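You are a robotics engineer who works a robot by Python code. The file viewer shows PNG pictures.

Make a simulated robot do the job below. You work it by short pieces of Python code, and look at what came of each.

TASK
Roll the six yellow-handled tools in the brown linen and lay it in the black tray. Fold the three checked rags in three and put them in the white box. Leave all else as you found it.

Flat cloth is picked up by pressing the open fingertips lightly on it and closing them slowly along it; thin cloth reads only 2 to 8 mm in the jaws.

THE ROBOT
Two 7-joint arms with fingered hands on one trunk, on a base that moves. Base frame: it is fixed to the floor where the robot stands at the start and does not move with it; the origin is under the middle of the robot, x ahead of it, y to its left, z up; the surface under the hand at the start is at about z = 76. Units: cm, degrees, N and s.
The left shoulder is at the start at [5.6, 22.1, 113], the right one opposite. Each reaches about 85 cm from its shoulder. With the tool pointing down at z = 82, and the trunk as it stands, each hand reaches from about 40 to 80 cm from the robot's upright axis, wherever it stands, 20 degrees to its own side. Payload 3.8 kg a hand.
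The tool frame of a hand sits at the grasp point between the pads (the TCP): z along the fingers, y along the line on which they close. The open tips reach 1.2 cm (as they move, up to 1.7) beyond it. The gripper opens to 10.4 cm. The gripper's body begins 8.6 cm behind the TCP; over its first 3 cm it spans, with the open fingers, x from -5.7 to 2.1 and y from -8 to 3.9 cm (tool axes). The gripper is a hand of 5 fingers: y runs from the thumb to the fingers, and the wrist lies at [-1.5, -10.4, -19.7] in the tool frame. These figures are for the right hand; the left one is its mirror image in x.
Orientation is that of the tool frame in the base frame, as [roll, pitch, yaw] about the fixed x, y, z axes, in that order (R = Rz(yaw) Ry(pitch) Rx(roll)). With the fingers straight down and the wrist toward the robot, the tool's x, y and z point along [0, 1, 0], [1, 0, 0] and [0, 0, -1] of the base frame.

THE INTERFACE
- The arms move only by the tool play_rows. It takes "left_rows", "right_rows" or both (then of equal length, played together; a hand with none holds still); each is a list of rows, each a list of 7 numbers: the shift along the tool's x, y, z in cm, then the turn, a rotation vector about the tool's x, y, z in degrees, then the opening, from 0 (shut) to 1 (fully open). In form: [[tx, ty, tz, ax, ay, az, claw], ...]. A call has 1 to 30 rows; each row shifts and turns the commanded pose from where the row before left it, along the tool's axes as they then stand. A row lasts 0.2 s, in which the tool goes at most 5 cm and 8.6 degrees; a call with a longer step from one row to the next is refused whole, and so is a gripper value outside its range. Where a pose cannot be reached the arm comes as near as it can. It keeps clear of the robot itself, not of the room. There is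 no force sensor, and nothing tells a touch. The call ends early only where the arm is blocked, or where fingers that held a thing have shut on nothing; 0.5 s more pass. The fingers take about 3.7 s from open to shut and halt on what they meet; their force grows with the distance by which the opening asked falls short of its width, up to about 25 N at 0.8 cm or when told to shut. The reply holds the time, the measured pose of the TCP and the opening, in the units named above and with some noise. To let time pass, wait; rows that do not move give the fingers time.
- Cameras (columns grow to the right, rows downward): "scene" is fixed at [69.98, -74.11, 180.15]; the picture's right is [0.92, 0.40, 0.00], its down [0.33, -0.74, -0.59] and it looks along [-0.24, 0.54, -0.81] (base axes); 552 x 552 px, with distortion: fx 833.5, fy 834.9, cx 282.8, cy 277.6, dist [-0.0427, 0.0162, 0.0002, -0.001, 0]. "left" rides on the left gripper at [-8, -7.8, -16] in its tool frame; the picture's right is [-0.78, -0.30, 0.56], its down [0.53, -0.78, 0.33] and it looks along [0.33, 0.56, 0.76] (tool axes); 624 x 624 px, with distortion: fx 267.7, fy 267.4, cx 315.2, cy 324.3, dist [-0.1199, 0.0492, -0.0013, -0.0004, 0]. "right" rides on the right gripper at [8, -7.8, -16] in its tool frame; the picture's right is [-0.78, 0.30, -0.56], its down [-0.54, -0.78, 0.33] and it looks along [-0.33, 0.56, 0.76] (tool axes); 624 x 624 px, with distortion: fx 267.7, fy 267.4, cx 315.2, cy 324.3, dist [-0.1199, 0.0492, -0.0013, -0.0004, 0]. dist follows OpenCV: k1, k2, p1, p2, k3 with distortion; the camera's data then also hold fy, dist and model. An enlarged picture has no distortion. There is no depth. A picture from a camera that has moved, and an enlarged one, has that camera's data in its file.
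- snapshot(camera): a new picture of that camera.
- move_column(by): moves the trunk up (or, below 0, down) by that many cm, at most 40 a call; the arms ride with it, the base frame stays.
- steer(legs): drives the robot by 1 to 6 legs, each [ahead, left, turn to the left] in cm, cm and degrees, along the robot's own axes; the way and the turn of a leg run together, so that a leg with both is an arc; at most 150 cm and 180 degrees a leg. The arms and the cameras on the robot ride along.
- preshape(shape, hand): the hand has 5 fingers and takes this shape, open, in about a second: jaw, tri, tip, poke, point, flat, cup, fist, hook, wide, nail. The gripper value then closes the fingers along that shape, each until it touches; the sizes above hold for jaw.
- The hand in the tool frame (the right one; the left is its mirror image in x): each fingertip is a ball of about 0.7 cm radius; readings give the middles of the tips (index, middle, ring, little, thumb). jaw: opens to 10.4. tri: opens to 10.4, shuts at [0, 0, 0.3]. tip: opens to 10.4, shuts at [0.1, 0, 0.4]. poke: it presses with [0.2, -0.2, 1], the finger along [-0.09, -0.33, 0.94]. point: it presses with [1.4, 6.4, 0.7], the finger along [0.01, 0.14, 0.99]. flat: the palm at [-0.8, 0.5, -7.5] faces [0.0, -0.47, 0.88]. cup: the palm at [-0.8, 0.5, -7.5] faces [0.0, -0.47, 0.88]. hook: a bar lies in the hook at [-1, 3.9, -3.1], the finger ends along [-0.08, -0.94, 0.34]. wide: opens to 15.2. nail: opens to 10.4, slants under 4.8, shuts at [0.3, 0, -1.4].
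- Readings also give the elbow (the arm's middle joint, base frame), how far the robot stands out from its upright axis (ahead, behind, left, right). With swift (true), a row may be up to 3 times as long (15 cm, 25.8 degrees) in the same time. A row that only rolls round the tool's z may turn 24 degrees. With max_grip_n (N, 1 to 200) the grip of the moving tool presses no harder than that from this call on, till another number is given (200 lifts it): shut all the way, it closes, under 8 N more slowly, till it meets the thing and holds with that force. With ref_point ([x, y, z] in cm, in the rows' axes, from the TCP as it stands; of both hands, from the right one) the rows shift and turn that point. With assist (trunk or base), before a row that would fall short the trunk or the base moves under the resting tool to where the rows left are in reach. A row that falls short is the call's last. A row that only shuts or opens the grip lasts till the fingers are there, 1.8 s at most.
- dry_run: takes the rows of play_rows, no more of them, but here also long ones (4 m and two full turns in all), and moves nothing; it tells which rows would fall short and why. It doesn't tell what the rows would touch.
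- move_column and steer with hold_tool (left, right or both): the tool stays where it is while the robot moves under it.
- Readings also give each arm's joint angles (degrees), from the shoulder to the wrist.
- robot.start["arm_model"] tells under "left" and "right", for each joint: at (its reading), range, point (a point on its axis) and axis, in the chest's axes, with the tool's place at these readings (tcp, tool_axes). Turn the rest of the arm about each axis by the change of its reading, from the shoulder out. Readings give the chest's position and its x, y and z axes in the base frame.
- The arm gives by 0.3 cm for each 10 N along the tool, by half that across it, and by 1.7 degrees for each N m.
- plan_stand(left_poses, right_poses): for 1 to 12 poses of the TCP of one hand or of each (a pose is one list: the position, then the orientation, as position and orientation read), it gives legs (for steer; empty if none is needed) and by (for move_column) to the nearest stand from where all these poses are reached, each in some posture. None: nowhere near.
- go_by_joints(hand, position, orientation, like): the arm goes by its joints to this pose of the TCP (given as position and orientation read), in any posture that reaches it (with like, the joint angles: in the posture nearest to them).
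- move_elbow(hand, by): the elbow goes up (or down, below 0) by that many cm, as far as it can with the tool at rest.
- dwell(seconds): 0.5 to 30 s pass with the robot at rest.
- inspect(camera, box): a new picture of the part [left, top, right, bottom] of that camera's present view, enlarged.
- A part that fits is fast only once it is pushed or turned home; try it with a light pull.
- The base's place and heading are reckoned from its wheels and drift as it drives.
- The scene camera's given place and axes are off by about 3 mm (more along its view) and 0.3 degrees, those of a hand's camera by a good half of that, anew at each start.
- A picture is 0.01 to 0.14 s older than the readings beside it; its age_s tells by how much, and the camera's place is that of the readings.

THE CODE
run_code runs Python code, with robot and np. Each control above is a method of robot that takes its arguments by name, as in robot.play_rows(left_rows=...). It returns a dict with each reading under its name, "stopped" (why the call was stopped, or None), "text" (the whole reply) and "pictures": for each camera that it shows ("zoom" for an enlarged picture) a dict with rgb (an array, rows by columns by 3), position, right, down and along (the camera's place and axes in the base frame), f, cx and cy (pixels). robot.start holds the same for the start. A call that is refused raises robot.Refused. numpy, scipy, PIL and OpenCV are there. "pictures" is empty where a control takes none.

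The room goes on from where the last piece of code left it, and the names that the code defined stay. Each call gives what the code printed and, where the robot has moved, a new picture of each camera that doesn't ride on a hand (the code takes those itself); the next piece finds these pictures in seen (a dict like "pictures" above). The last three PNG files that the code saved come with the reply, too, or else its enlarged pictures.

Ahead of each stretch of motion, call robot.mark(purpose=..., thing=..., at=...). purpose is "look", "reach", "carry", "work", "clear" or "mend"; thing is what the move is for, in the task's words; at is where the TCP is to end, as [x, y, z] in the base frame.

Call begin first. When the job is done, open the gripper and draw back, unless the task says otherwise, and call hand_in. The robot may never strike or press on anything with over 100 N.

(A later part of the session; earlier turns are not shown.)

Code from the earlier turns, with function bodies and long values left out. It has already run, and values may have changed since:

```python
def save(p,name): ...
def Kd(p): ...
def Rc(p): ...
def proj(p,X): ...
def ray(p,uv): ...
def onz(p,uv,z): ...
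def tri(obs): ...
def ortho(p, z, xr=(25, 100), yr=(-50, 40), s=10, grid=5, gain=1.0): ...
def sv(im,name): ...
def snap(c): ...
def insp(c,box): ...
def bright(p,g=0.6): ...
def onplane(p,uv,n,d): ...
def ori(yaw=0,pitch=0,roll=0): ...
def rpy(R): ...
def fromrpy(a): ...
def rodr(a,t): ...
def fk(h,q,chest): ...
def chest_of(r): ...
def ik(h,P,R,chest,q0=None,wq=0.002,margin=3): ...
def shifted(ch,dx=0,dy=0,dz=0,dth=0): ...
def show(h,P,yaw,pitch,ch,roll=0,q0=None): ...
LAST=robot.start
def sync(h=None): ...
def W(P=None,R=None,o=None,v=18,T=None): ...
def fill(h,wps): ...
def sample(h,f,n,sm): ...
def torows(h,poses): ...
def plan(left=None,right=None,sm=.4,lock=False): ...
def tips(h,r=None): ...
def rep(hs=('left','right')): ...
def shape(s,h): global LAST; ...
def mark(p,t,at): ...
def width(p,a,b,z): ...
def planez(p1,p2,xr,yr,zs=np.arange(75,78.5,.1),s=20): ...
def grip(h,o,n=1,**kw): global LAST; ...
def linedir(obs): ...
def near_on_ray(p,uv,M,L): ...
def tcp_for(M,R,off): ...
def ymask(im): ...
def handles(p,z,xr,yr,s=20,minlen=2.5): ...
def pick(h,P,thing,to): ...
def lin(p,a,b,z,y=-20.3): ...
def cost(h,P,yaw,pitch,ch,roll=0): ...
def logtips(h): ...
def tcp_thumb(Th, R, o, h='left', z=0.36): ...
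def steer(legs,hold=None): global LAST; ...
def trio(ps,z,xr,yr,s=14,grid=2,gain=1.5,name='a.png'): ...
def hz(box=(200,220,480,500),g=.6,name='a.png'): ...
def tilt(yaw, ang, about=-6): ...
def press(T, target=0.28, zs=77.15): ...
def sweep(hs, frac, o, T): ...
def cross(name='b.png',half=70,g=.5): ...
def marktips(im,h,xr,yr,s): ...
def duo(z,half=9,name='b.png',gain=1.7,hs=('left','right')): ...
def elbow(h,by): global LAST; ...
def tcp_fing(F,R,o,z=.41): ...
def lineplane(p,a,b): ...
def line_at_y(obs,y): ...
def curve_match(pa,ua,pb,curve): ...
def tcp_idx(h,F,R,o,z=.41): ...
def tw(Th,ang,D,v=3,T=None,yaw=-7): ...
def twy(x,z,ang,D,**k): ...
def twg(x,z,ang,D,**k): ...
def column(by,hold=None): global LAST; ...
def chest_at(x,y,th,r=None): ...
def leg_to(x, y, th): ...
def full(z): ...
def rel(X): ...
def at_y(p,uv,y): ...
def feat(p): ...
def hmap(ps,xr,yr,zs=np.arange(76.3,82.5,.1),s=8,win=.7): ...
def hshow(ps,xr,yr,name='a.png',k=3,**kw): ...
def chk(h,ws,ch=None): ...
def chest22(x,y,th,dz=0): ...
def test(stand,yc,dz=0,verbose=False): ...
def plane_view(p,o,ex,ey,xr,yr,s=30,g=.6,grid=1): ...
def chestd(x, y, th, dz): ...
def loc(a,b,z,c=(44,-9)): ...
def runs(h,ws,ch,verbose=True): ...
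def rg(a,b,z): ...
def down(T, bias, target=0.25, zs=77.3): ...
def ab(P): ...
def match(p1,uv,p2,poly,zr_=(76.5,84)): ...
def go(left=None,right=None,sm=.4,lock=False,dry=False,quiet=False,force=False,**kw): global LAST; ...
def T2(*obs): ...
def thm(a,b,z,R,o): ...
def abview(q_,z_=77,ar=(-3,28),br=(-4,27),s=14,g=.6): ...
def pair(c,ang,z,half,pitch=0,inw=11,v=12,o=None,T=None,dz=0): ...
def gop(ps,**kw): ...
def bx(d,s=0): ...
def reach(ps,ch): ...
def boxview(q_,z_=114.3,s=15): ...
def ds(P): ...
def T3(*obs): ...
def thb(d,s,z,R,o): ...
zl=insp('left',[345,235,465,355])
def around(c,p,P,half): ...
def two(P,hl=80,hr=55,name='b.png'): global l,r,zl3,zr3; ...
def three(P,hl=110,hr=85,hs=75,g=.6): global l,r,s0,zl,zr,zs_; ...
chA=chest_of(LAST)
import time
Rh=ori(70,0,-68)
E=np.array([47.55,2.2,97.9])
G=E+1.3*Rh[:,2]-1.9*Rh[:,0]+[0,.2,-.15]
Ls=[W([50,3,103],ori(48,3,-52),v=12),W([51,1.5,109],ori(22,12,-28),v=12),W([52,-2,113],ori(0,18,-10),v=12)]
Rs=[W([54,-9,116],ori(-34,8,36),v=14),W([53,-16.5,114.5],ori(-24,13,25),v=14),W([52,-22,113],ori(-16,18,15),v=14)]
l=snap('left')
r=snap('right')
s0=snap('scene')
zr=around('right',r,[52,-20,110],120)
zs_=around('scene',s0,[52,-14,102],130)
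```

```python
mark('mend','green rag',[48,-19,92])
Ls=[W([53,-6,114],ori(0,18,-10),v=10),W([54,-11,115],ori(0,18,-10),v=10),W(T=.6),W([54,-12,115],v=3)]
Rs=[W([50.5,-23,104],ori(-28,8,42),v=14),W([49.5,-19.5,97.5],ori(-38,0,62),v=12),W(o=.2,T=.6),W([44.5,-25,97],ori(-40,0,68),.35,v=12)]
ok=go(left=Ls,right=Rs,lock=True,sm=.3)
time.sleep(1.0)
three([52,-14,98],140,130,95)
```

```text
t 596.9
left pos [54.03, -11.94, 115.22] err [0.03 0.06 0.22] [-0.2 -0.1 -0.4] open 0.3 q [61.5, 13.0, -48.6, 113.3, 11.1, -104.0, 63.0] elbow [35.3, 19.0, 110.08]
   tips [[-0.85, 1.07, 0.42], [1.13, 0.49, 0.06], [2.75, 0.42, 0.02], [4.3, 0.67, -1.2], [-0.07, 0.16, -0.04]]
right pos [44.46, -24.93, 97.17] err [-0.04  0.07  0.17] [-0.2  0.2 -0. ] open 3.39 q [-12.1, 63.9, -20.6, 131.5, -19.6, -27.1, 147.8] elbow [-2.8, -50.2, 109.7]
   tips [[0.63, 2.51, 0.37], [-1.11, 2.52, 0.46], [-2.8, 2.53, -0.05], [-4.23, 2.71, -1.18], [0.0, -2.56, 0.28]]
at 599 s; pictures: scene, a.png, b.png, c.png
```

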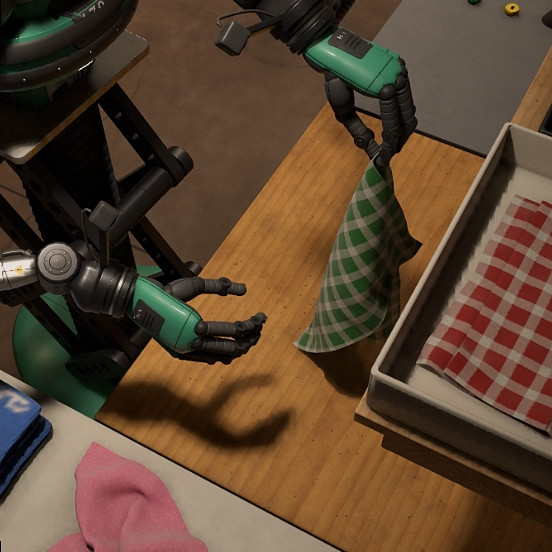

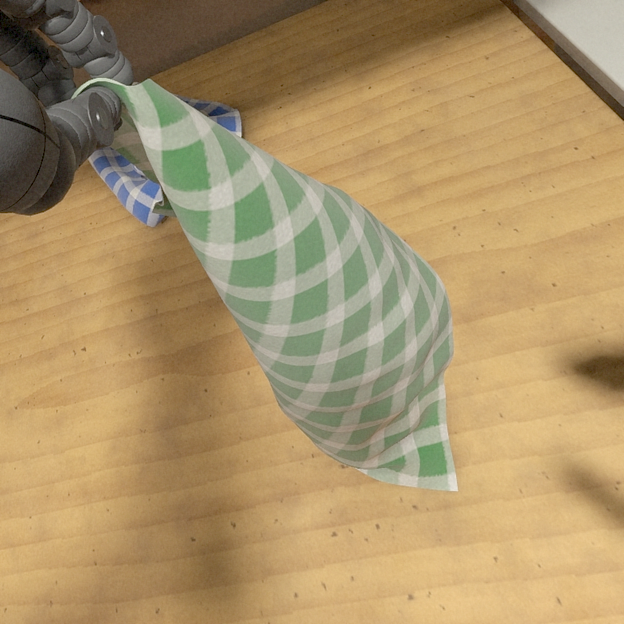

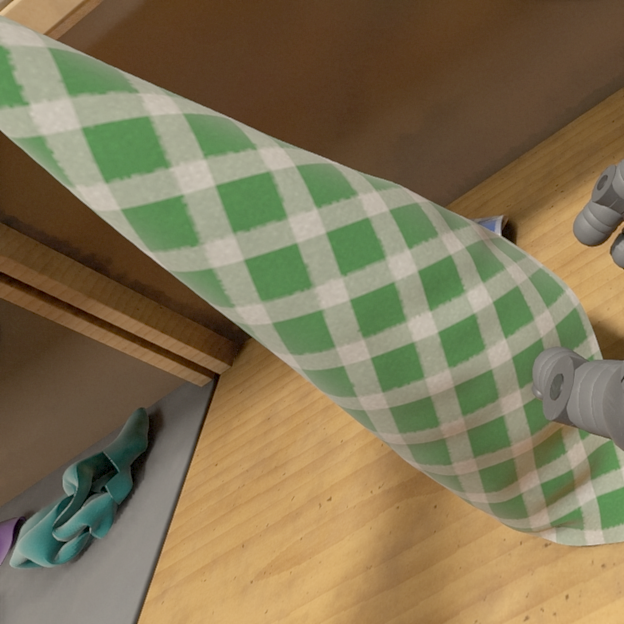

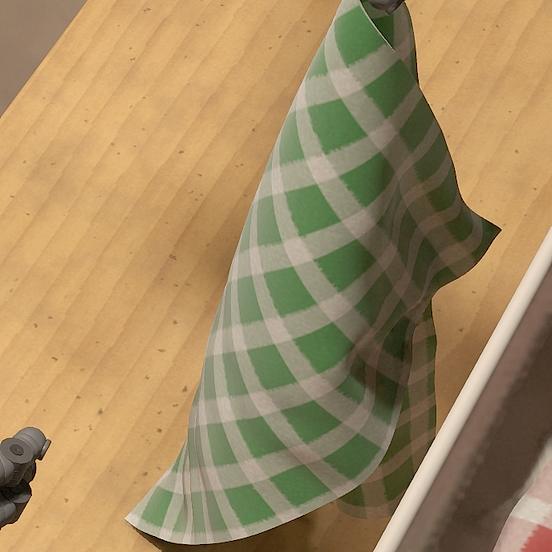

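```python
for z_ in (90,92,94,96,98): 
    P=onz(zs_,(501,230),z_);print(P.round(1),np.linalg.norm(P-np.array(LAST['left_position'])).round(1),proj(zl,[P]).round(0),proj(zr,[P]).round(0))
print('B',tri([(zl,(457,491)),(zs_,(125,518))]))
zl5=around('left',l,onz(zs_,(501,230),94),50);zs5=insp('scene',[330,140,450,290]);sv(bright(zl5),'a.png');sv(bright(zs5,.5),'b.png')
```

```text
[59.  -1.2 90. ] 27.9 [[124. 303.]] [[278. 408.]]
[59.3 -2.8 92. ] 25.5 [[130. 282.]] [[271. 377.]]
[59.5 -4.4 94. ] 23.2 [[137. 260.]] [[264. 344.]]
[59.7 -6.1 96. ] 20.9 [[145. 236.]] [[257. 308.]]
[60.  -7.7 98. ] 18.7 [[153. 210.]] [[249. 270.]]
B (array([ 46.1 , -15.91,  77.39]), [0.06, 0.06])
at 599 s; pictures: a.png, b.png
```

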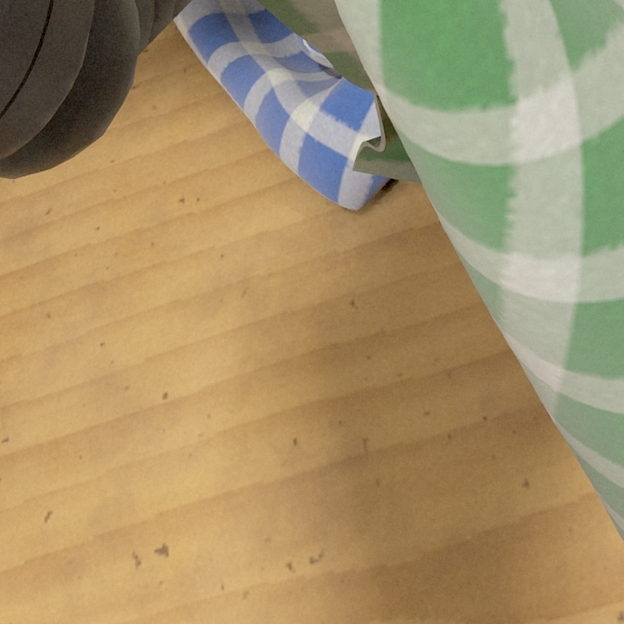

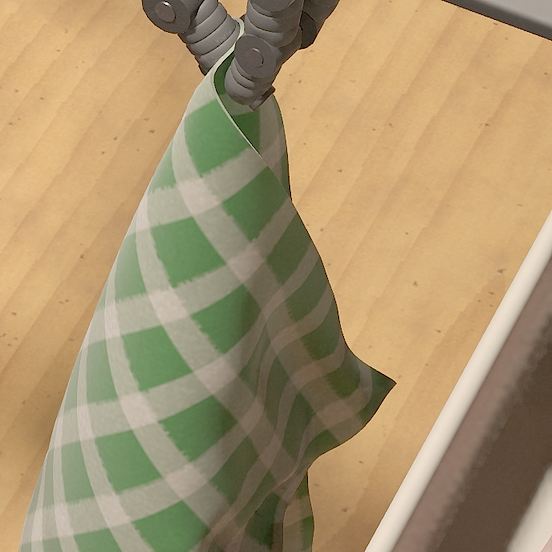

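```python
print(tri([(zl5,(353,170)),(zs5,(397,382))]))
path=[((54,0,114),-20,18,-5),((54,10,106),-45,14,0),((53.5,8,97),-62,10,0),((52.5,-3,96.5),-72,8,0),((51.5,-10,102),-72,12,0),((50.5,-14,107),-70,16,0)]
runs('left',path,chA)
Ls=[W(P,ori(y_,p_,r_),v=17) for P,y_,p_,r_ in path]
Rs=[W([44.5,-25.5,97-i*.9],ori(-40+i*2.5,0,68)) for i in range(1,7)]
S=go(left=Ls,right=Rs,lock=True,dry=True)
```

```text
(array([59.97, -7.47, 97.79]), [0.03, 0.03])
l [ 54   0 114] -20 18 0.0 [ 47.  36. -29. 127.  34. -89.  39.] [ 30.  31. 108.]
l [ 54  10 106] -45 14 0.0 [ 22.  45.  -4. 122.  62. -75.  -4.] [ 22.  37. 105.]
l [54.  8. 97.] -62 10 0.0 [ 20.  41. -11. 111.  69. -72. -28.] [ 21.  36. 103.]
l [52. -3. 96.] -72 8 0.0 [ 32.  29. -26. 105.  62. -76. -27.] [ 26.  29. 102.]
l [ 52. -10. 102.] -72 12 0.0 [ 39.  21. -30. 106.  57. -78. -18.] [ 29.  25. 103.]
l [ 50. -14. 107.] -70 16 0.0 [ 43.  16. -31. 108.  53. -79. -11.] [ 30.  22. 103.]
20 rows; every row is in reach
at 599 s; pictures: scene
```

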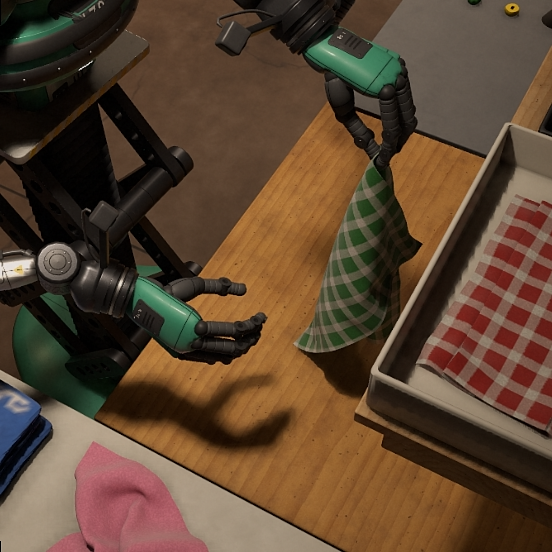

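```python
mark('mend','green rag',[50.5,-15,106])
go(left=[W([54,-1,118],ori(-32,20,-4),v=14),W([54,11,117],ori(-72,16,0),v=12)])
time.sleep(.6);l=snap('left');r=snap('right');sv(np.concatenate([bright(l),bright(r)],1),'a.png')
```

```text
t 602.1
left pos [54.04, 11.08, 117.18] err [0.04 0.08 0.18] [-0.  -0.2 -0.4] open 0.3 q [47.8, 47.2, -9.6, 103.1, 93.4, -89.2, -27.9] elbow [28.6, 36.99, 111.3]
   tips [[-0.52, 1.06, 0.37], [1.18, 0.63, 0.21], [2.75, 0.42, 0.02], [4.3, 0.67, -1.2], [0.22, 0.29, -0.11]]
at 604 s; pictures: scene, a.png
```

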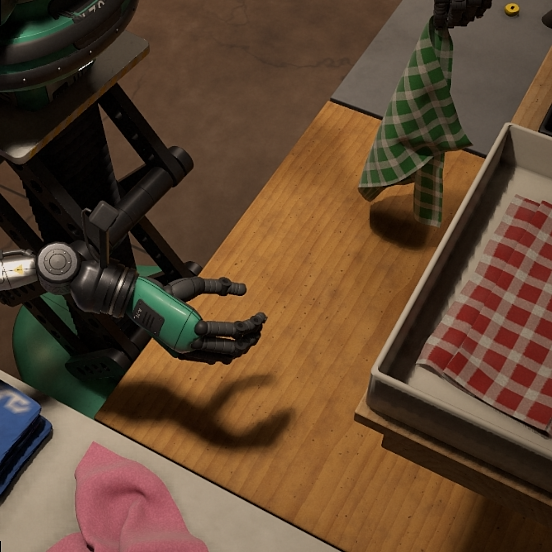

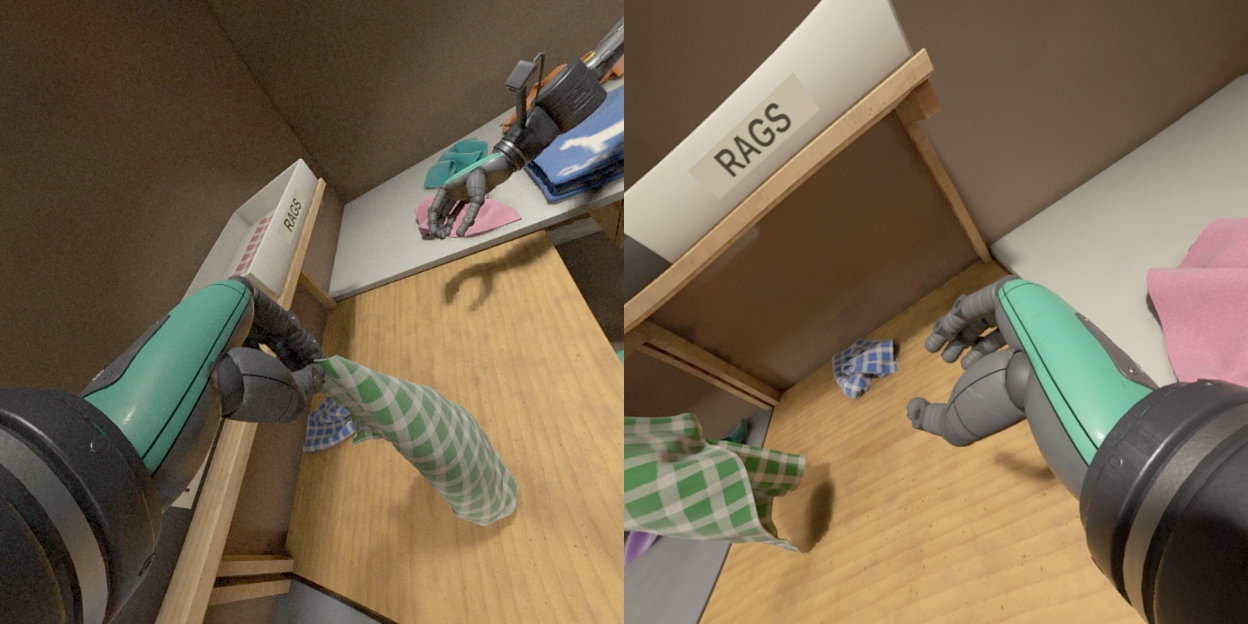

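```python
path=[((54,12,106),-76,12,0),((53.5,7,96.5),-80,8,0),((52.5,-4,95.5),-80,8,0),((51,-11,100),-78,12,0),((49.5,-15,106),-75,16,0)]
Ls=[W(P,ori(y_,p_,r_),v=17) for P,y_,p_,r_ in path]
Rs=[W([44.5,-25.5-i*.3,97-i*1.2],ori(-40+i*3,0,68)) for i in range(1,6)]
go(left=Ls,right=Rs,lock=True)
time.sleep(.6);three([50,-12,92],140,150,105)
```

```text
t 611.7
left pos [49.53, -14.92, 106.23] err [0.03 0.08 0.23] [-0.3 -0.1 -0.3] open 0.33 q [45.4, 18.5, -35.1, 106.5, 59.6, -74.9, -13.6] elbow [30.89, 23.01, 104.39]
   tips [[-0.34, 1.07, 0.41], [1.15, 0.78, 0.2], [2.75, 0.42, 0.02], [4.3, 0.67, -1.2], [0.29, 0.25, -0.15]]
right pos [44.45, -26.97, 91.18] err [-0.05  0.03  0.18] [ 0.1 -0.  -0.1] open 3.39 q [-8.0, 62.9, -23.6, 113.4, -21.2, 1.7, 146.3] elbow [-1.88, -50.0, 109.1]
   tips [[0.63, 2.51, 0.37], [-1.11, 2.52, 0.46], [-2.8, 2.53, -0.05], [-4.23, 2.71, -1.18], [0.0, -2.56, 0.28]]
at 614 s; pictures: scene, a.png, b.png, c.png
```

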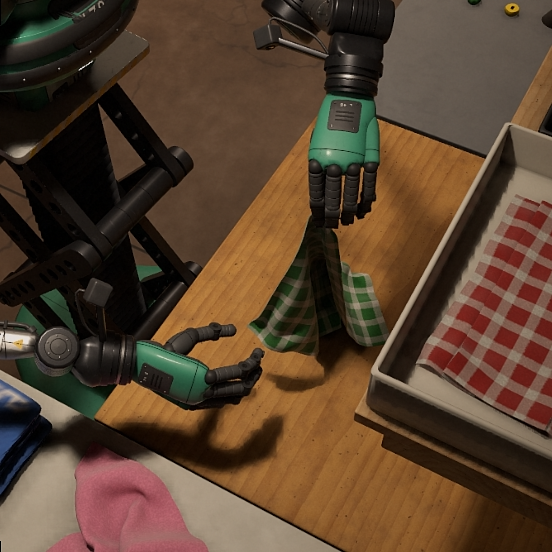

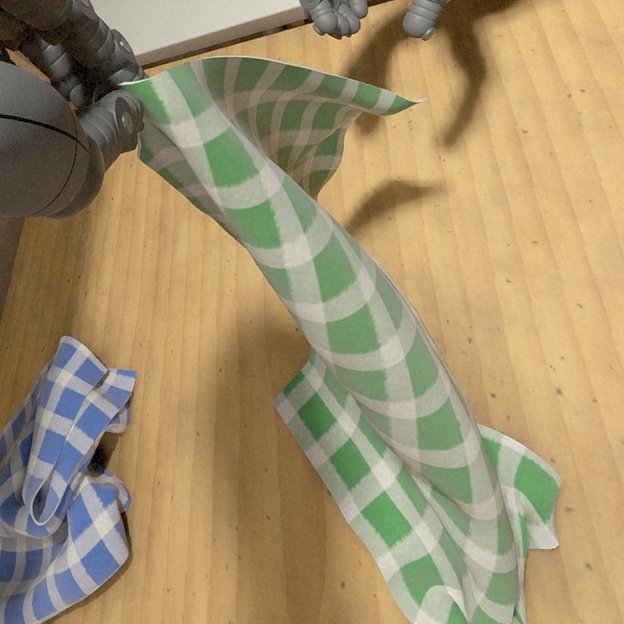

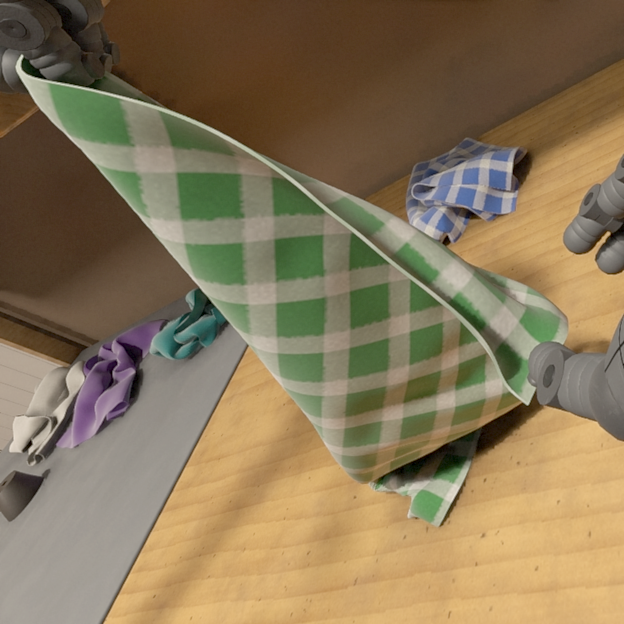

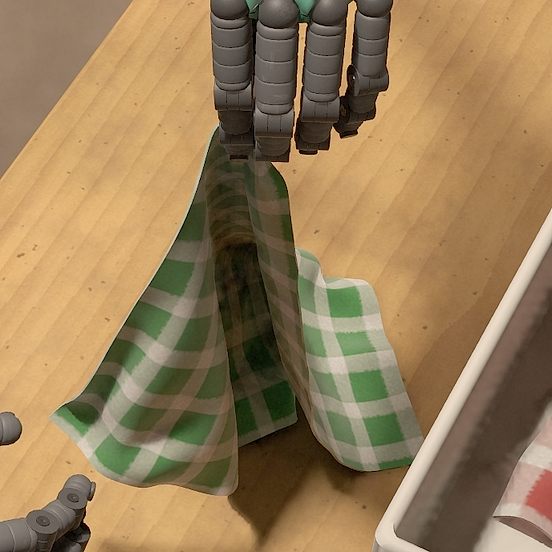

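```python
C,res=tri([(zl,(425,100)),(zr,(528,404)),(zs_,(50,418))]);print(C,res)
hemS=[(50,418),(75,398),(100,365),(135,305),(175,235),(200,175),(218,128)]
for uv in [(505,385),(492,360),(470,325),(410,270),(330,210)]: print(uv,[np.round(x,1) for x in match(zr,uv,zs_,hemS,(83,106))])
for uv in [(405,108),(385,116),(360,116),(347,135),(335,170)]: print(uv,[np.round(x,1) for x in match(zl,uv,zs_,[(50,418),(75,440),(100,472),(135,486),(185,486),(228,495),(238,480)],(78,92))])
print(tips('right').round(1))
```

```text
[ 42.64 -22.49  88.62] [0.48, 0.3, 0.51]
(505, 385) [array([ 42.7, -22.8,  90.1]), np.float64(0.2)]
(492, 360) [array([ 43.2, -23. ,  91.2]), np.float64(0.2)]
(470, 325) [array([ 43.9, -23. ,  92.6]), np.float64(0.2)]
(410, 270) [array([ 45.1, -22.4,  95.2]), np.float64(0.7)]
(330, 210) [array([ 46. , -21.4,  98.3]), np.float64(0.8)]
(405, 108) [array([ 44.4, -22.9,  87.3]), np.float64(0.3)]
(385, 116) [array([ 45.8, -23.1,  86.6]), np.float64(0.4)]
(360, 116) [array([ 47.1, -23.3,  87. ]), np.float64(0.3)]
(347, 135) [array([ 48.3, -22.5,  86.5]), np.float64(0.1)]
(335, 170) [array([ 49.9, -21.1,  85.1]), np.float64(0.4)]
[[ 47.  -27.5  91.6]
 [ 46.7 -28.   90. ]
 [ 46.3 -29.   88.6]
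 [ 45.8 -30.5  87.7]
 [ 42.2 -25.6  91.1]]
at 614 s; pictures: none, as the robot has not moved
```

```python
mark('reach','green rag',[50,-21,90])
go(left=[W([53,-12,107],ori(-42,16,0),v=6)],right=[W([44.5,-28,92],ori(-45,0,66),v=4)],lock=True)
time.sleep(.6);three([49,-20,90],80,110,60)
```

```text
t 616.1
left pos [53.03, -11.96, 107.22] err [0.03 0.04 0.22] [-0.3 -0.2 -0.3] open 0.33 q [43.2, 18.4, -36.6, 115.1, 29.3, -80.1, 18.8] elbow [30.2, 23.0, 103.59]
   tips [[-0.21, 1.11, 0.33], [1.27, 0.75, 0.26], [2.75, 0.42, 0.02], [4.3, 0.67, -1.2], [0.19, 0.32, -0.09]]
right pos [44.38, -27.91, 92.17] err [-0.12  0.09  0.17] [ 0.1 -0.1  0. ] open 3.39 q [-18.0, 55.1, -17.1, 124.8, -25.7, -24.4, 145.9] elbow [-5.09, -47.52, 106.51]
   tips [[0.63, 2.51, 0.37], [-1.11, 2.52, 0.46], [-2.8, 2.53, -0.05], [-4.23, 2.71, -1.18], [0.0, -2.56, 0.28]]
at 620 s; pictures: scene, a.png, b.png, c.png
```

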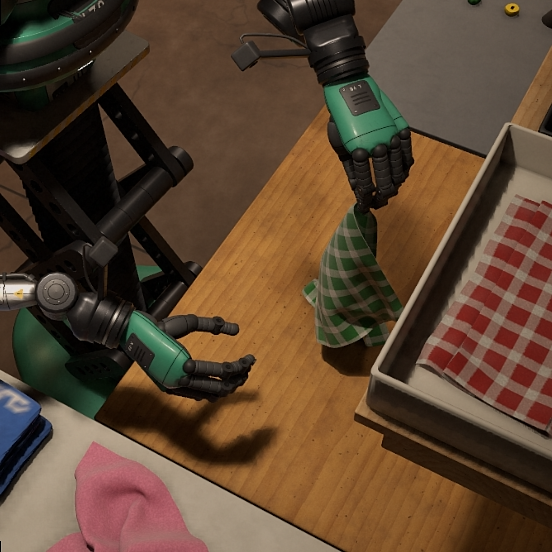

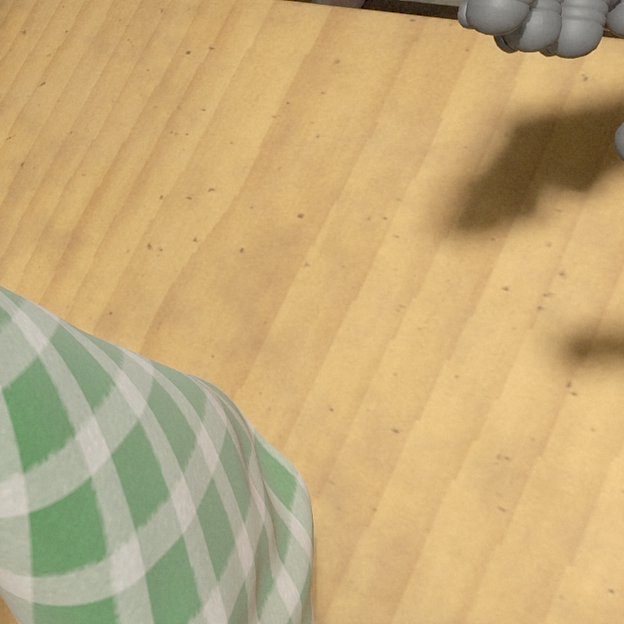

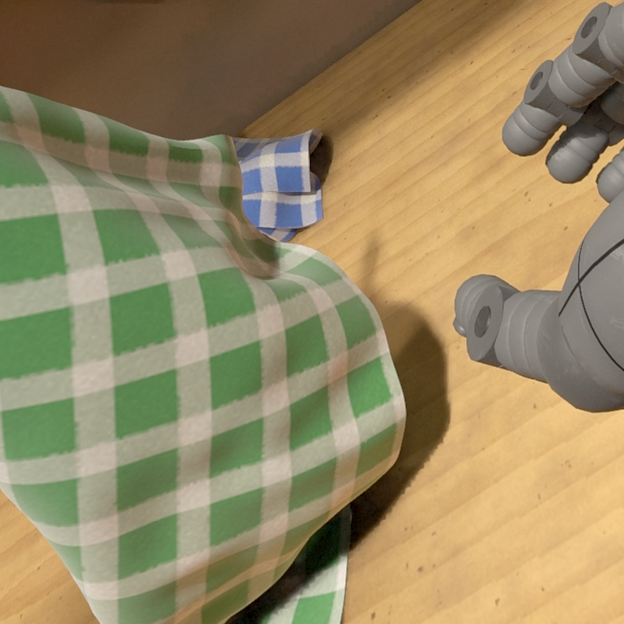

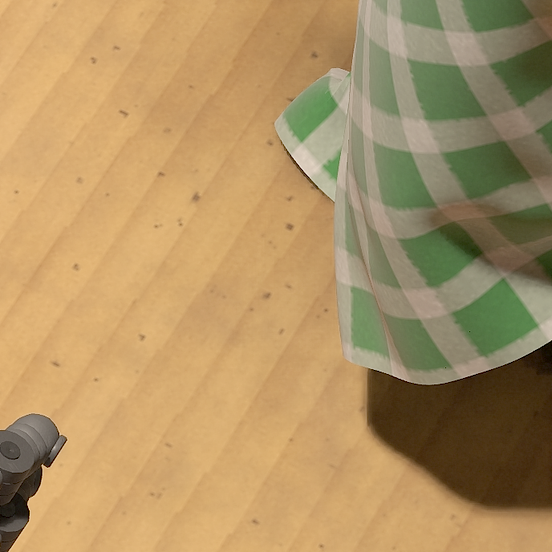

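```python
runs('right',[((41,-29,92.5),-55,0,62),((40,-26,92),-65,0,60),((41,-24.5,91),-70,0,60),((44.5,-23.5,89.5),-70,0,60),((44.5,-23.5,89.5),-80,0,60)],chA)
print(robot.start['arm_model']['right']['range'])
three([52,-8,88],150,150,105)
```

```text
r [ 41. -29.  92.] -55 0 0.0 [-28.  53. -13. 134. -29. -39. 145.] [ -8. -47. 107.]
r [ 40 -26  92] -65 0 0.0 [-24.  40. -24. 136. -38. -55. 139.] [ -9. -41. 102.]
r [ 41. -24.  91.] -70 0 0.0 [-20.  32. -29. 132. -45. -60. 139.] [ -7. -38.  99.]
r [ 44. -24.  90.] -70 0 0.0 [-13.  27. -31. 125. -44. -59. 137.] [ -4. -36.  97.]
r [ 44. -24.  90.] -80 0 0.0 [-11.  19. -34. 122. -52. -68. 140.] [ -4. -32.  96.]
[[-66.0, 170.0], [-23.0, 147.0], [-147.0, 147.0], [2.0, 144.0], [-164.0, 164.0], [-115.0, 115.0], [-172.0, 172.0]]
at 620 s; pictures: a.png, b.png, c.png
```

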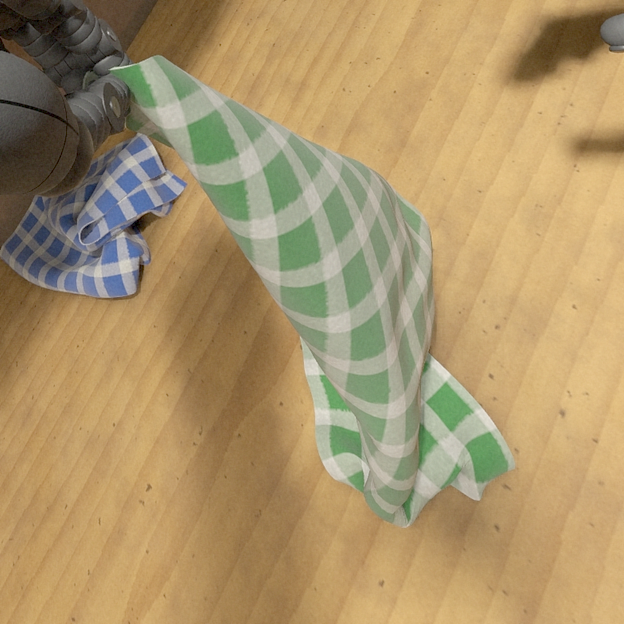

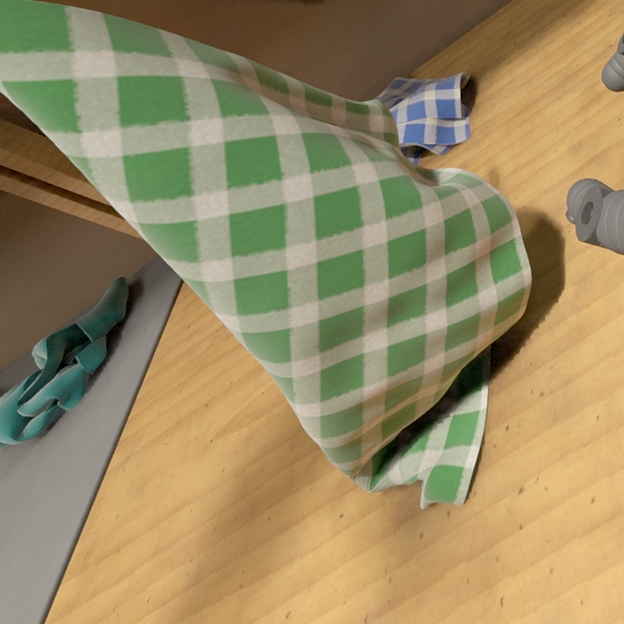

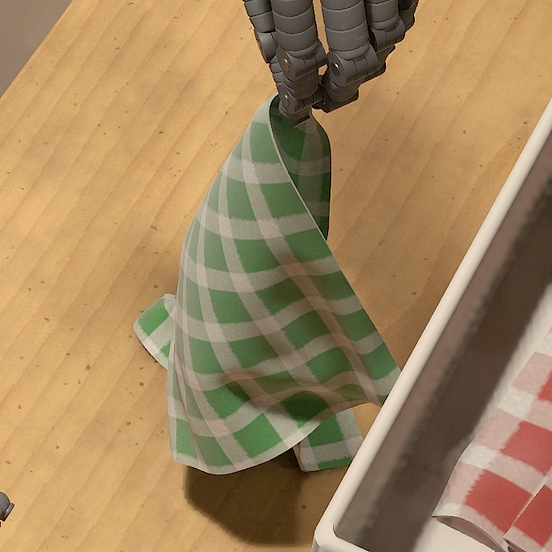

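```python
mark('mend','green rag',[50,-16.5,105])
go(left=[W([51,-15.5,100.5],ori(-80,10,0),v=9),W([50,-17,104.5],ori(-77,14,0),v=6)],right=[W([40.5,-30,92.5],ori(-58,0,62),v=6),W([39.5,-29.5,92],ori(-64,0,60),v=4)],lock=True)
time.sleep(.8);three([47,-22,89],90,120,70)
```

```text
t 622.4
left pos [49.96, -16.97, 104.72] err [-0.04  0.03  0.22] [ 0.1 -0.3 -0.3] open 0.33 q [48.2, 15.8, -38.7, 101.0, 59.3, -74.3, -15.6] elbow [31.8, 21.38, 104.99]
   tips [[-0.21, 1.11, 0.33], [1.27, 0.75, 0.26], [2.75, 0.42, 0.02], [4.3, 0.67, -1.2], [0.19, 0.32, -0.09]]
right pos [39.46, -29.39, 92.2] err [-0.04  0.11  0.2 ] [ 0.2 -0.  -0.1] open 3.39 q [-29.1, 47.0, -15.5, 137.1, -34.1, -50.2, 143.4] elbow [-9.5, -44.19, 104.8]
   tips [[0.63, 2.51, 0.37], [-1.11, 2.52, 0.46], [-2.8, 2.53, -0.05], [-4.23, 2.71, -1.18], [0.0, -2.56, 0.28]]
at 626 s; pictures: scene, a.png, b.png, c.png
```

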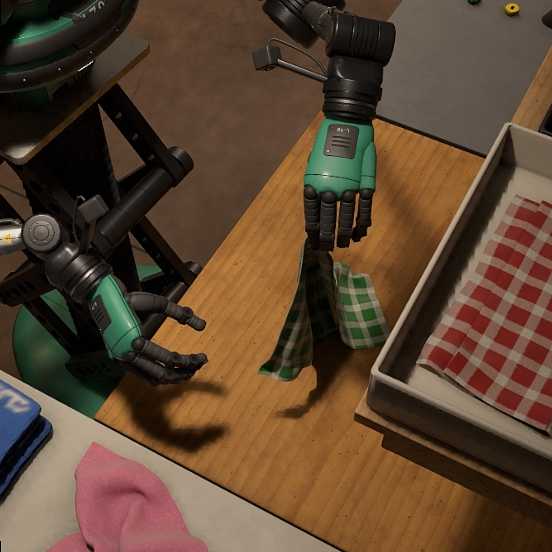

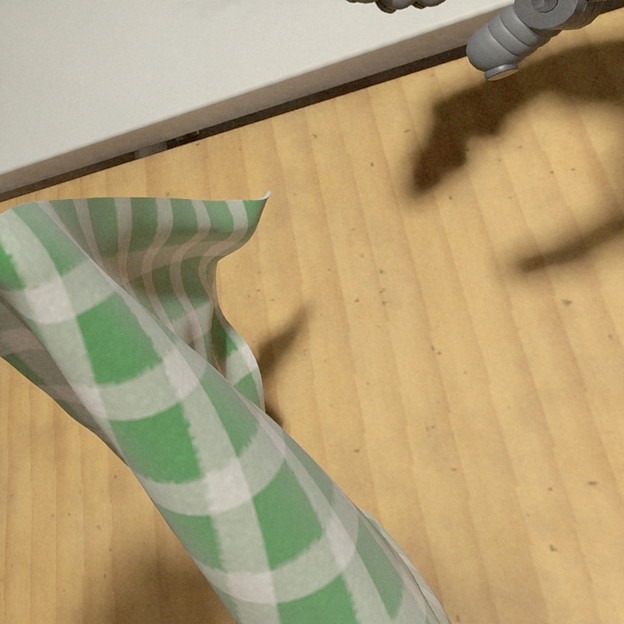

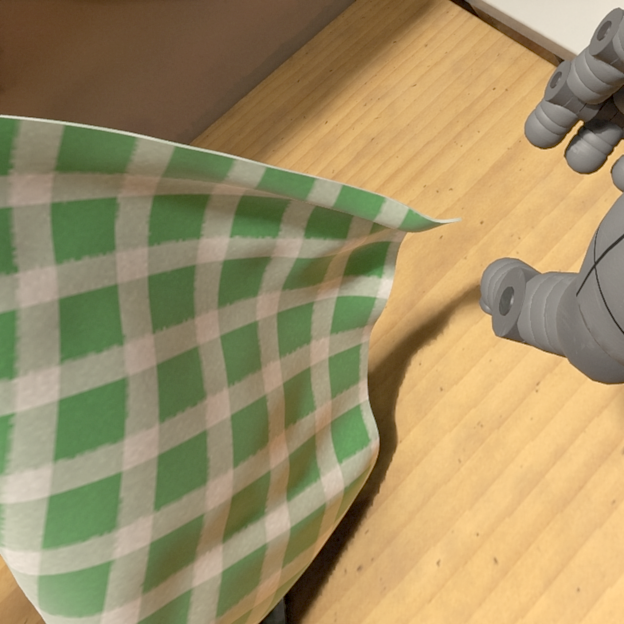

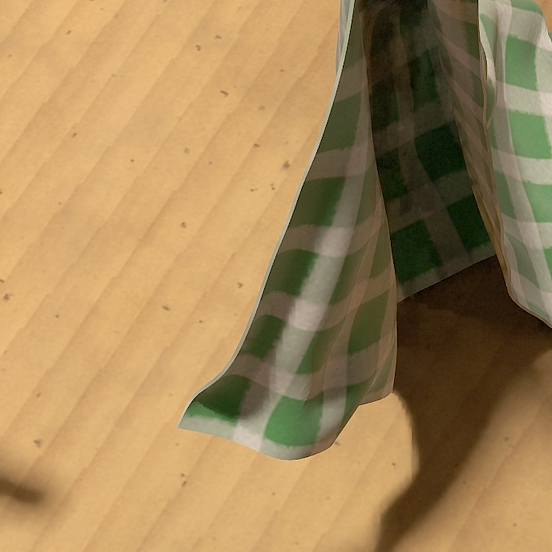

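```python
C,res=tri([(zl,(269,191)),(zr,(459,221)),(zs_,(178,427))]);print(C,res,tri([(zl,(269,191)),(zr,(459,221))]))
hemS=[(178,427),(195,395),(230,365),(255,310),(285,230),(320,135),(345,50),(352,0)]
for uv in [(435,220),(405,203),(370,192),(320,178),(250,160)]: print(uv,[np.round(x,1) for x in match(zr,uv,zs_,hemS,(83,106))])
for uv in [(262,215),(250,238),(222,256),(216,285),(222,315)]: print(uv,[np.round(x,1) for x in match(zl,uv,zs_,[(178,427),(232,441),(275,458),(310,458),(335,442),(358,408),(393,395)],(78,92))])
```

```text
[ 46.52 -27.55  87.56] [0.83, 0.43, 0.52] (array([ 47.28, -27.79,  86.68]), [0.46, 0.46])
(435, 220) [array([ 46.2, -26.9,  88.3]), np.float64(0.3)]
(405, 203) [array([ 46.8, -26.6,  89.6]), np.float64(0.5)]
(370, 192) [array([ 47.4, -26. ,  90.8]), np.float64(0.6)]
(320, 178) [array([ 47.7, -25.2,  92.6]), np.float64(0.6)]
(250, 160) [array([ 48.1, -24.3,  94.9]), np.float64(0.6)]
(262, 215) [array([ 48. , -27.1,  87. ]), np.float64(0.1)]
(250, 238) [array([ 49. , -26.7,  86.2]), np.float64(0.3)]
(222, 256) [array([ 50.2, -26.1,  86.4]), np.float64(0.2)]
(216, 285) [array([ 50.7, -24.9,  86.5]), np.float64(0.4)]
(222, 315) [array([ 50.8, -23.7,  86.1]), np.float64(0.4)]
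at 626 s; pictures: none, as the robot has not moved
```

```python
time.sleep(2.5);three([47,-27,88],50,60,35)
```

```text
at 626 s; pictures: a.png, b.png, c.png
```

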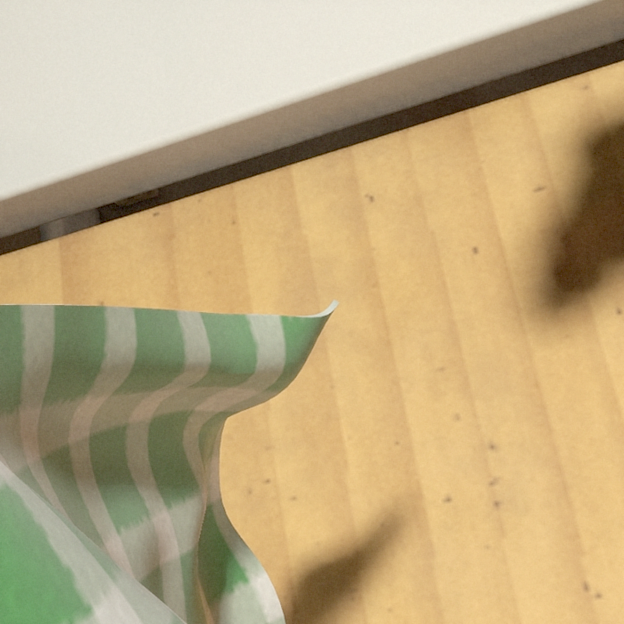

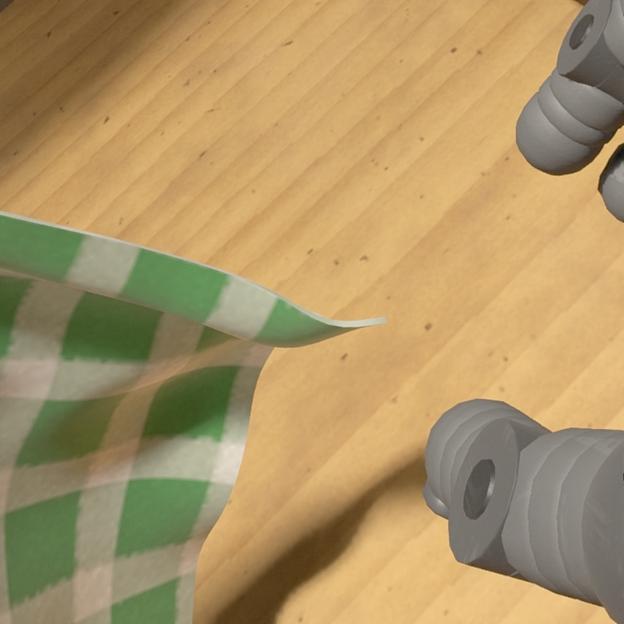

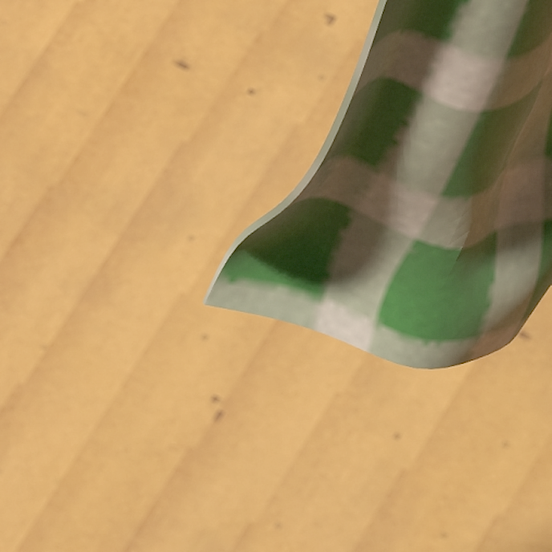

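```python
C,res=tri([(zr,(386,321)),(zs_,(205,303))]);print(C,res,tri([(zl,(338,301)),(zs_,(205,303))]))
Rh=ori(-66,0,62);print(Rh.round(2))
G=C+1.3*Rh[:,2]+1.9*Rh[:,0]+[0,.35,-.15];print(G)
mark('reach','green rag',G)
go(right=[W(G-3*Rh[:,2],Rh,.3,v=8)]);print(tips('right').round(2))
three([47,-27,88],50,60,35)
```

```text
[ 45.95 -27.57  87.49] [0.0, 0.0] (array([ 46.15, -27.42,  87.38]), [0.24, 0.24])
[[ 0.43  0.41  0.81]
 [ 0.19 -0.91  0.36]
 [ 0.88  0.   -0.47]]
[ 47.81347546 -26.39032727  88.40728739]
t 627.2
right pos [45.37, -27.39, 89.99] err [-0.02  0.08  0.17] [0.1 0.3 0.2] open 3.18 q [-13.3, 36.6, -25.3, 125.0, -35.7, -50.7, 140.0] elbow [-4.59, -40.5, 99.8]
   tips [[0.57, 2.29, 0.37], [-1.05, 2.3, 0.43], [-2.78, 2.37, 0.04], [-4.17, 2.53, -1.21], [-0.01, -2.41, 0.25]]
[[ 46.85 -29.23  90.31]
 [ 46.21 -29.53  88.85]
 [ 45.17 -30.07  87.51]
 [ 43.63 -30.93  86.88]
 [ 44.58 -25.1   89.87]]
at 627 s; pictures: scene, a.png, b.png, c.png
```

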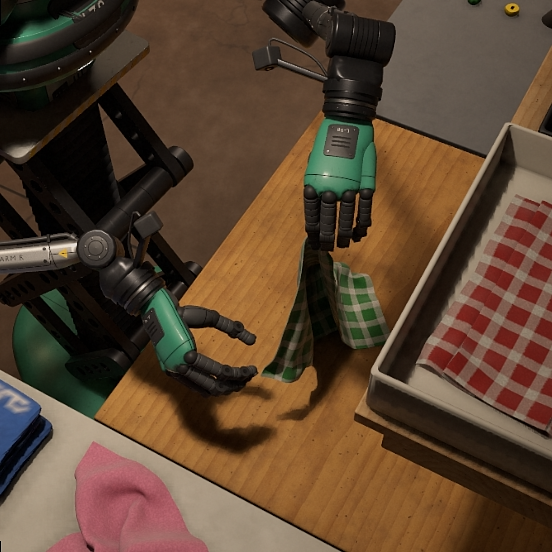

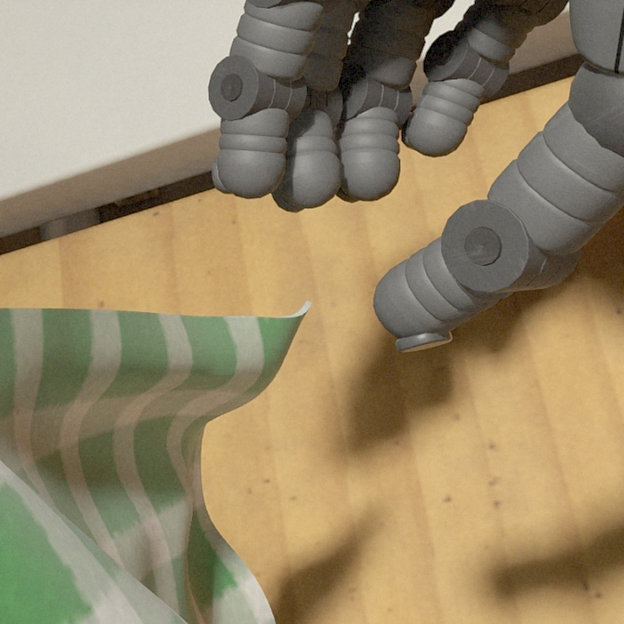

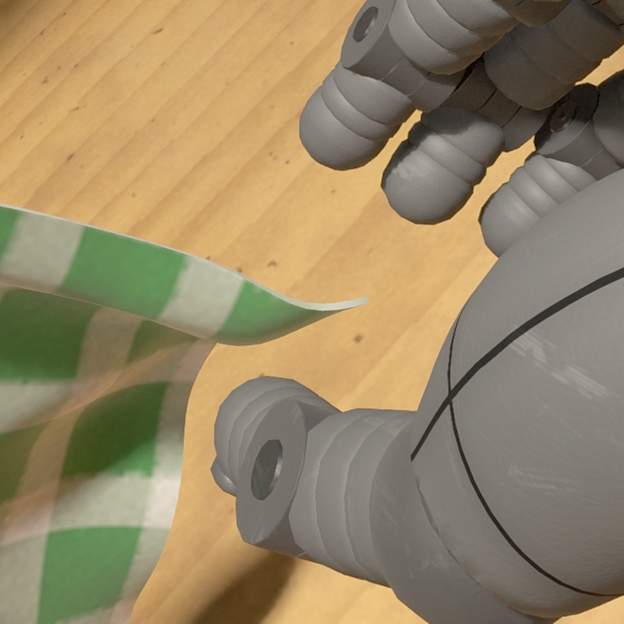

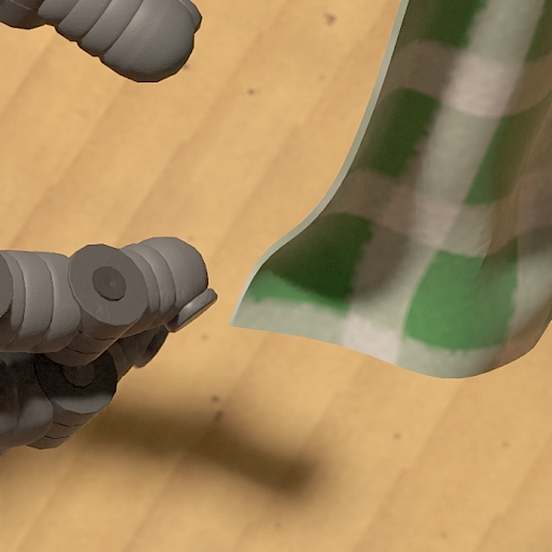

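```python
C,res=tri([(zr,(369,299)),(zs_,(231,325))]);print(C,res)
G=C+1.5*Rh[:,2]+1.9*Rh[:,0]+[.1,.3,-.15];print(G)
go(right=[W(G,Rh,.24,v=7),W(o=0,T=.8)],sm=.2);print(tips('right').round(2))
three([48,-27,88],50,60,35)
```

```text
[ 46.57 -27.7   87.56] [0.11, 0.11]
[ 48.69479801 -26.49850184  88.38339308]
t 630.4
right pos [48.63, -26.44, 88.55] err [-0.06  0.06  0.17] [0.1 0.3 0.2] open 0.33 q [-6.7, 31.5, -27.9, 117.6, -35.6, -49.3, 138.1] elbow [-1.82, -38.59, 98.11]
   tips [[0.79, 0.87, 0.37], [-1.08, 0.88, 0.33], [-2.76, 0.47, -0.04], [-4.24, 0.69, -1.2], [0.02, 0.23, -0.06]]
[[ 49.63 -26.95  89.07]
 [ 48.79 -27.33  87.44]
 [ 47.6  -27.41  86.13]
 [ 46.12 -28.31  85.38]
 [ 48.68 -26.67  88.6 ]]
at 631 s; pictures: scene, a.png, b.png, c.png
```

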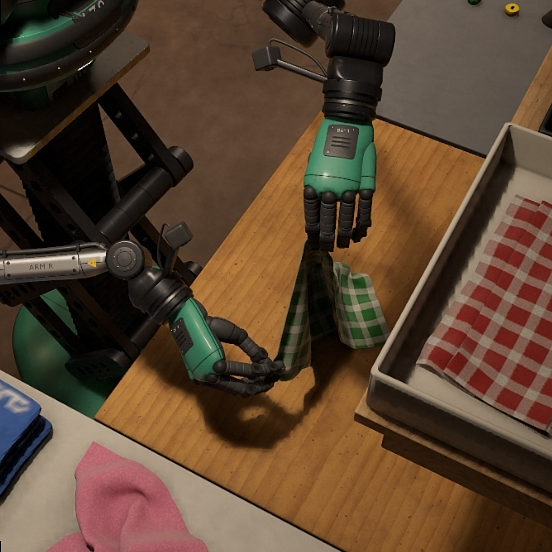

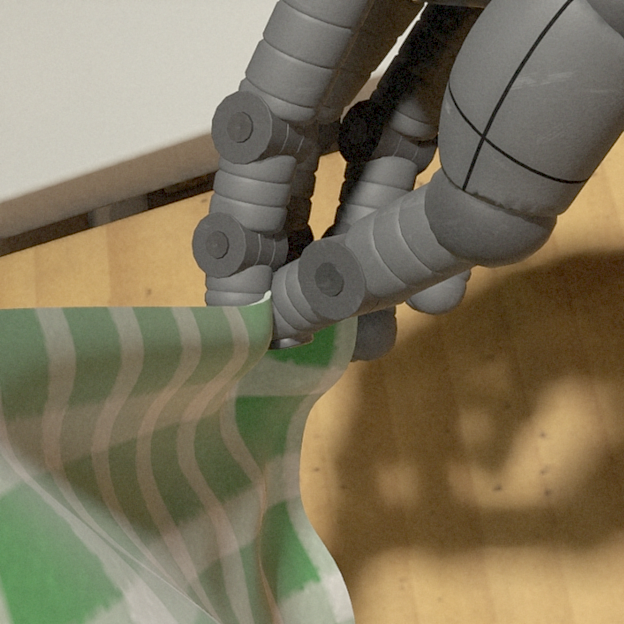

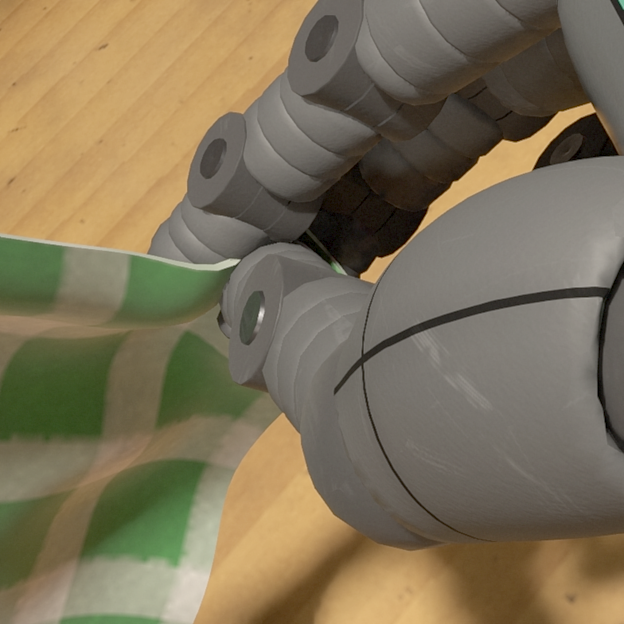

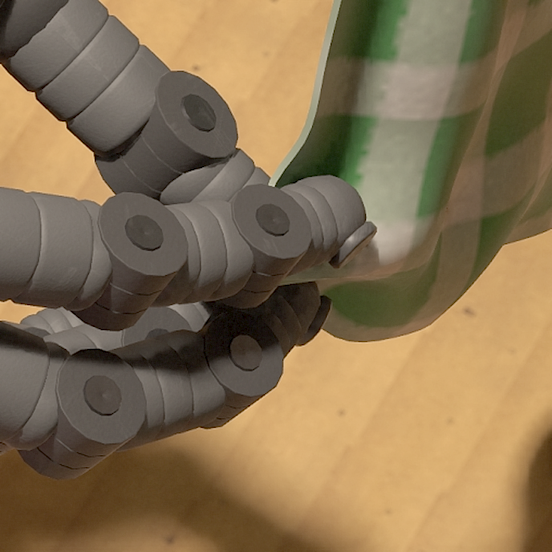

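```python
mark('work','green rag',[54,-22.3,114])
Ls=[W([52,-11,108],ori(-50,16,-3),v=14),W([54,-5,112],ori(-24,18,-6),v=14),W([55.7,-1.9,114],ori(-7,20,-8),v=12)]
Rs=[W([50.5,-25,95],ori(-42,4,50),v=14),W([53,-23.5,105],ori(-18,12,28),v=14),W([54,-22.3,114],ori(-3,20,8),v=12)]
go(left=Ls,right=Rs,lock=True)
time.sleep(1);l=snap('left');r=snap('right');s0=snap('scene');sv(np.concatenate([bright(l),bright(r)],1),'a.png')
zs_=around('scene',s0,[54,-12,100],140);sv(bright(zs_,.5),'c.png')
```

```text
t 634.6
left pos [55.7, -2.02, 114.29] err [ 0.   -0.12  0.29] [-0.2 -0.3 -0.2] open 0.33 q [45.4, 22.8, -29.7, 124.6, 15.1, -96.3, 43.7] elbow [30.89, 25.29, 105.1]
   tips [[-0.21, 1.11, 0.33], [1.16, 0.56, 0.08], [2.75, 0.42, 0.02], [4.3, 0.67, -1.2], [0.08, 0.16, -0.09]]
right pos [54.01, -22.06, 114.26] err [0.01 0.24 0.26] [-0.2 -0.   0.3] open 0.15 q [62.1, 47.7, -46.3, 121.7, 39.6, -76.1, 53.6] elbow [18.09, -47.9, 114.5]
   tips [[0.68, 0.22, 0.24], [-1.13, 1.29, 0.45], [-2.78, 0.28, 0.0], [-4.17, 0.41, -1.19], [-0.28, 0.6, -0.34]]
at 636 s; pictures: scene, a.png, c.png
```

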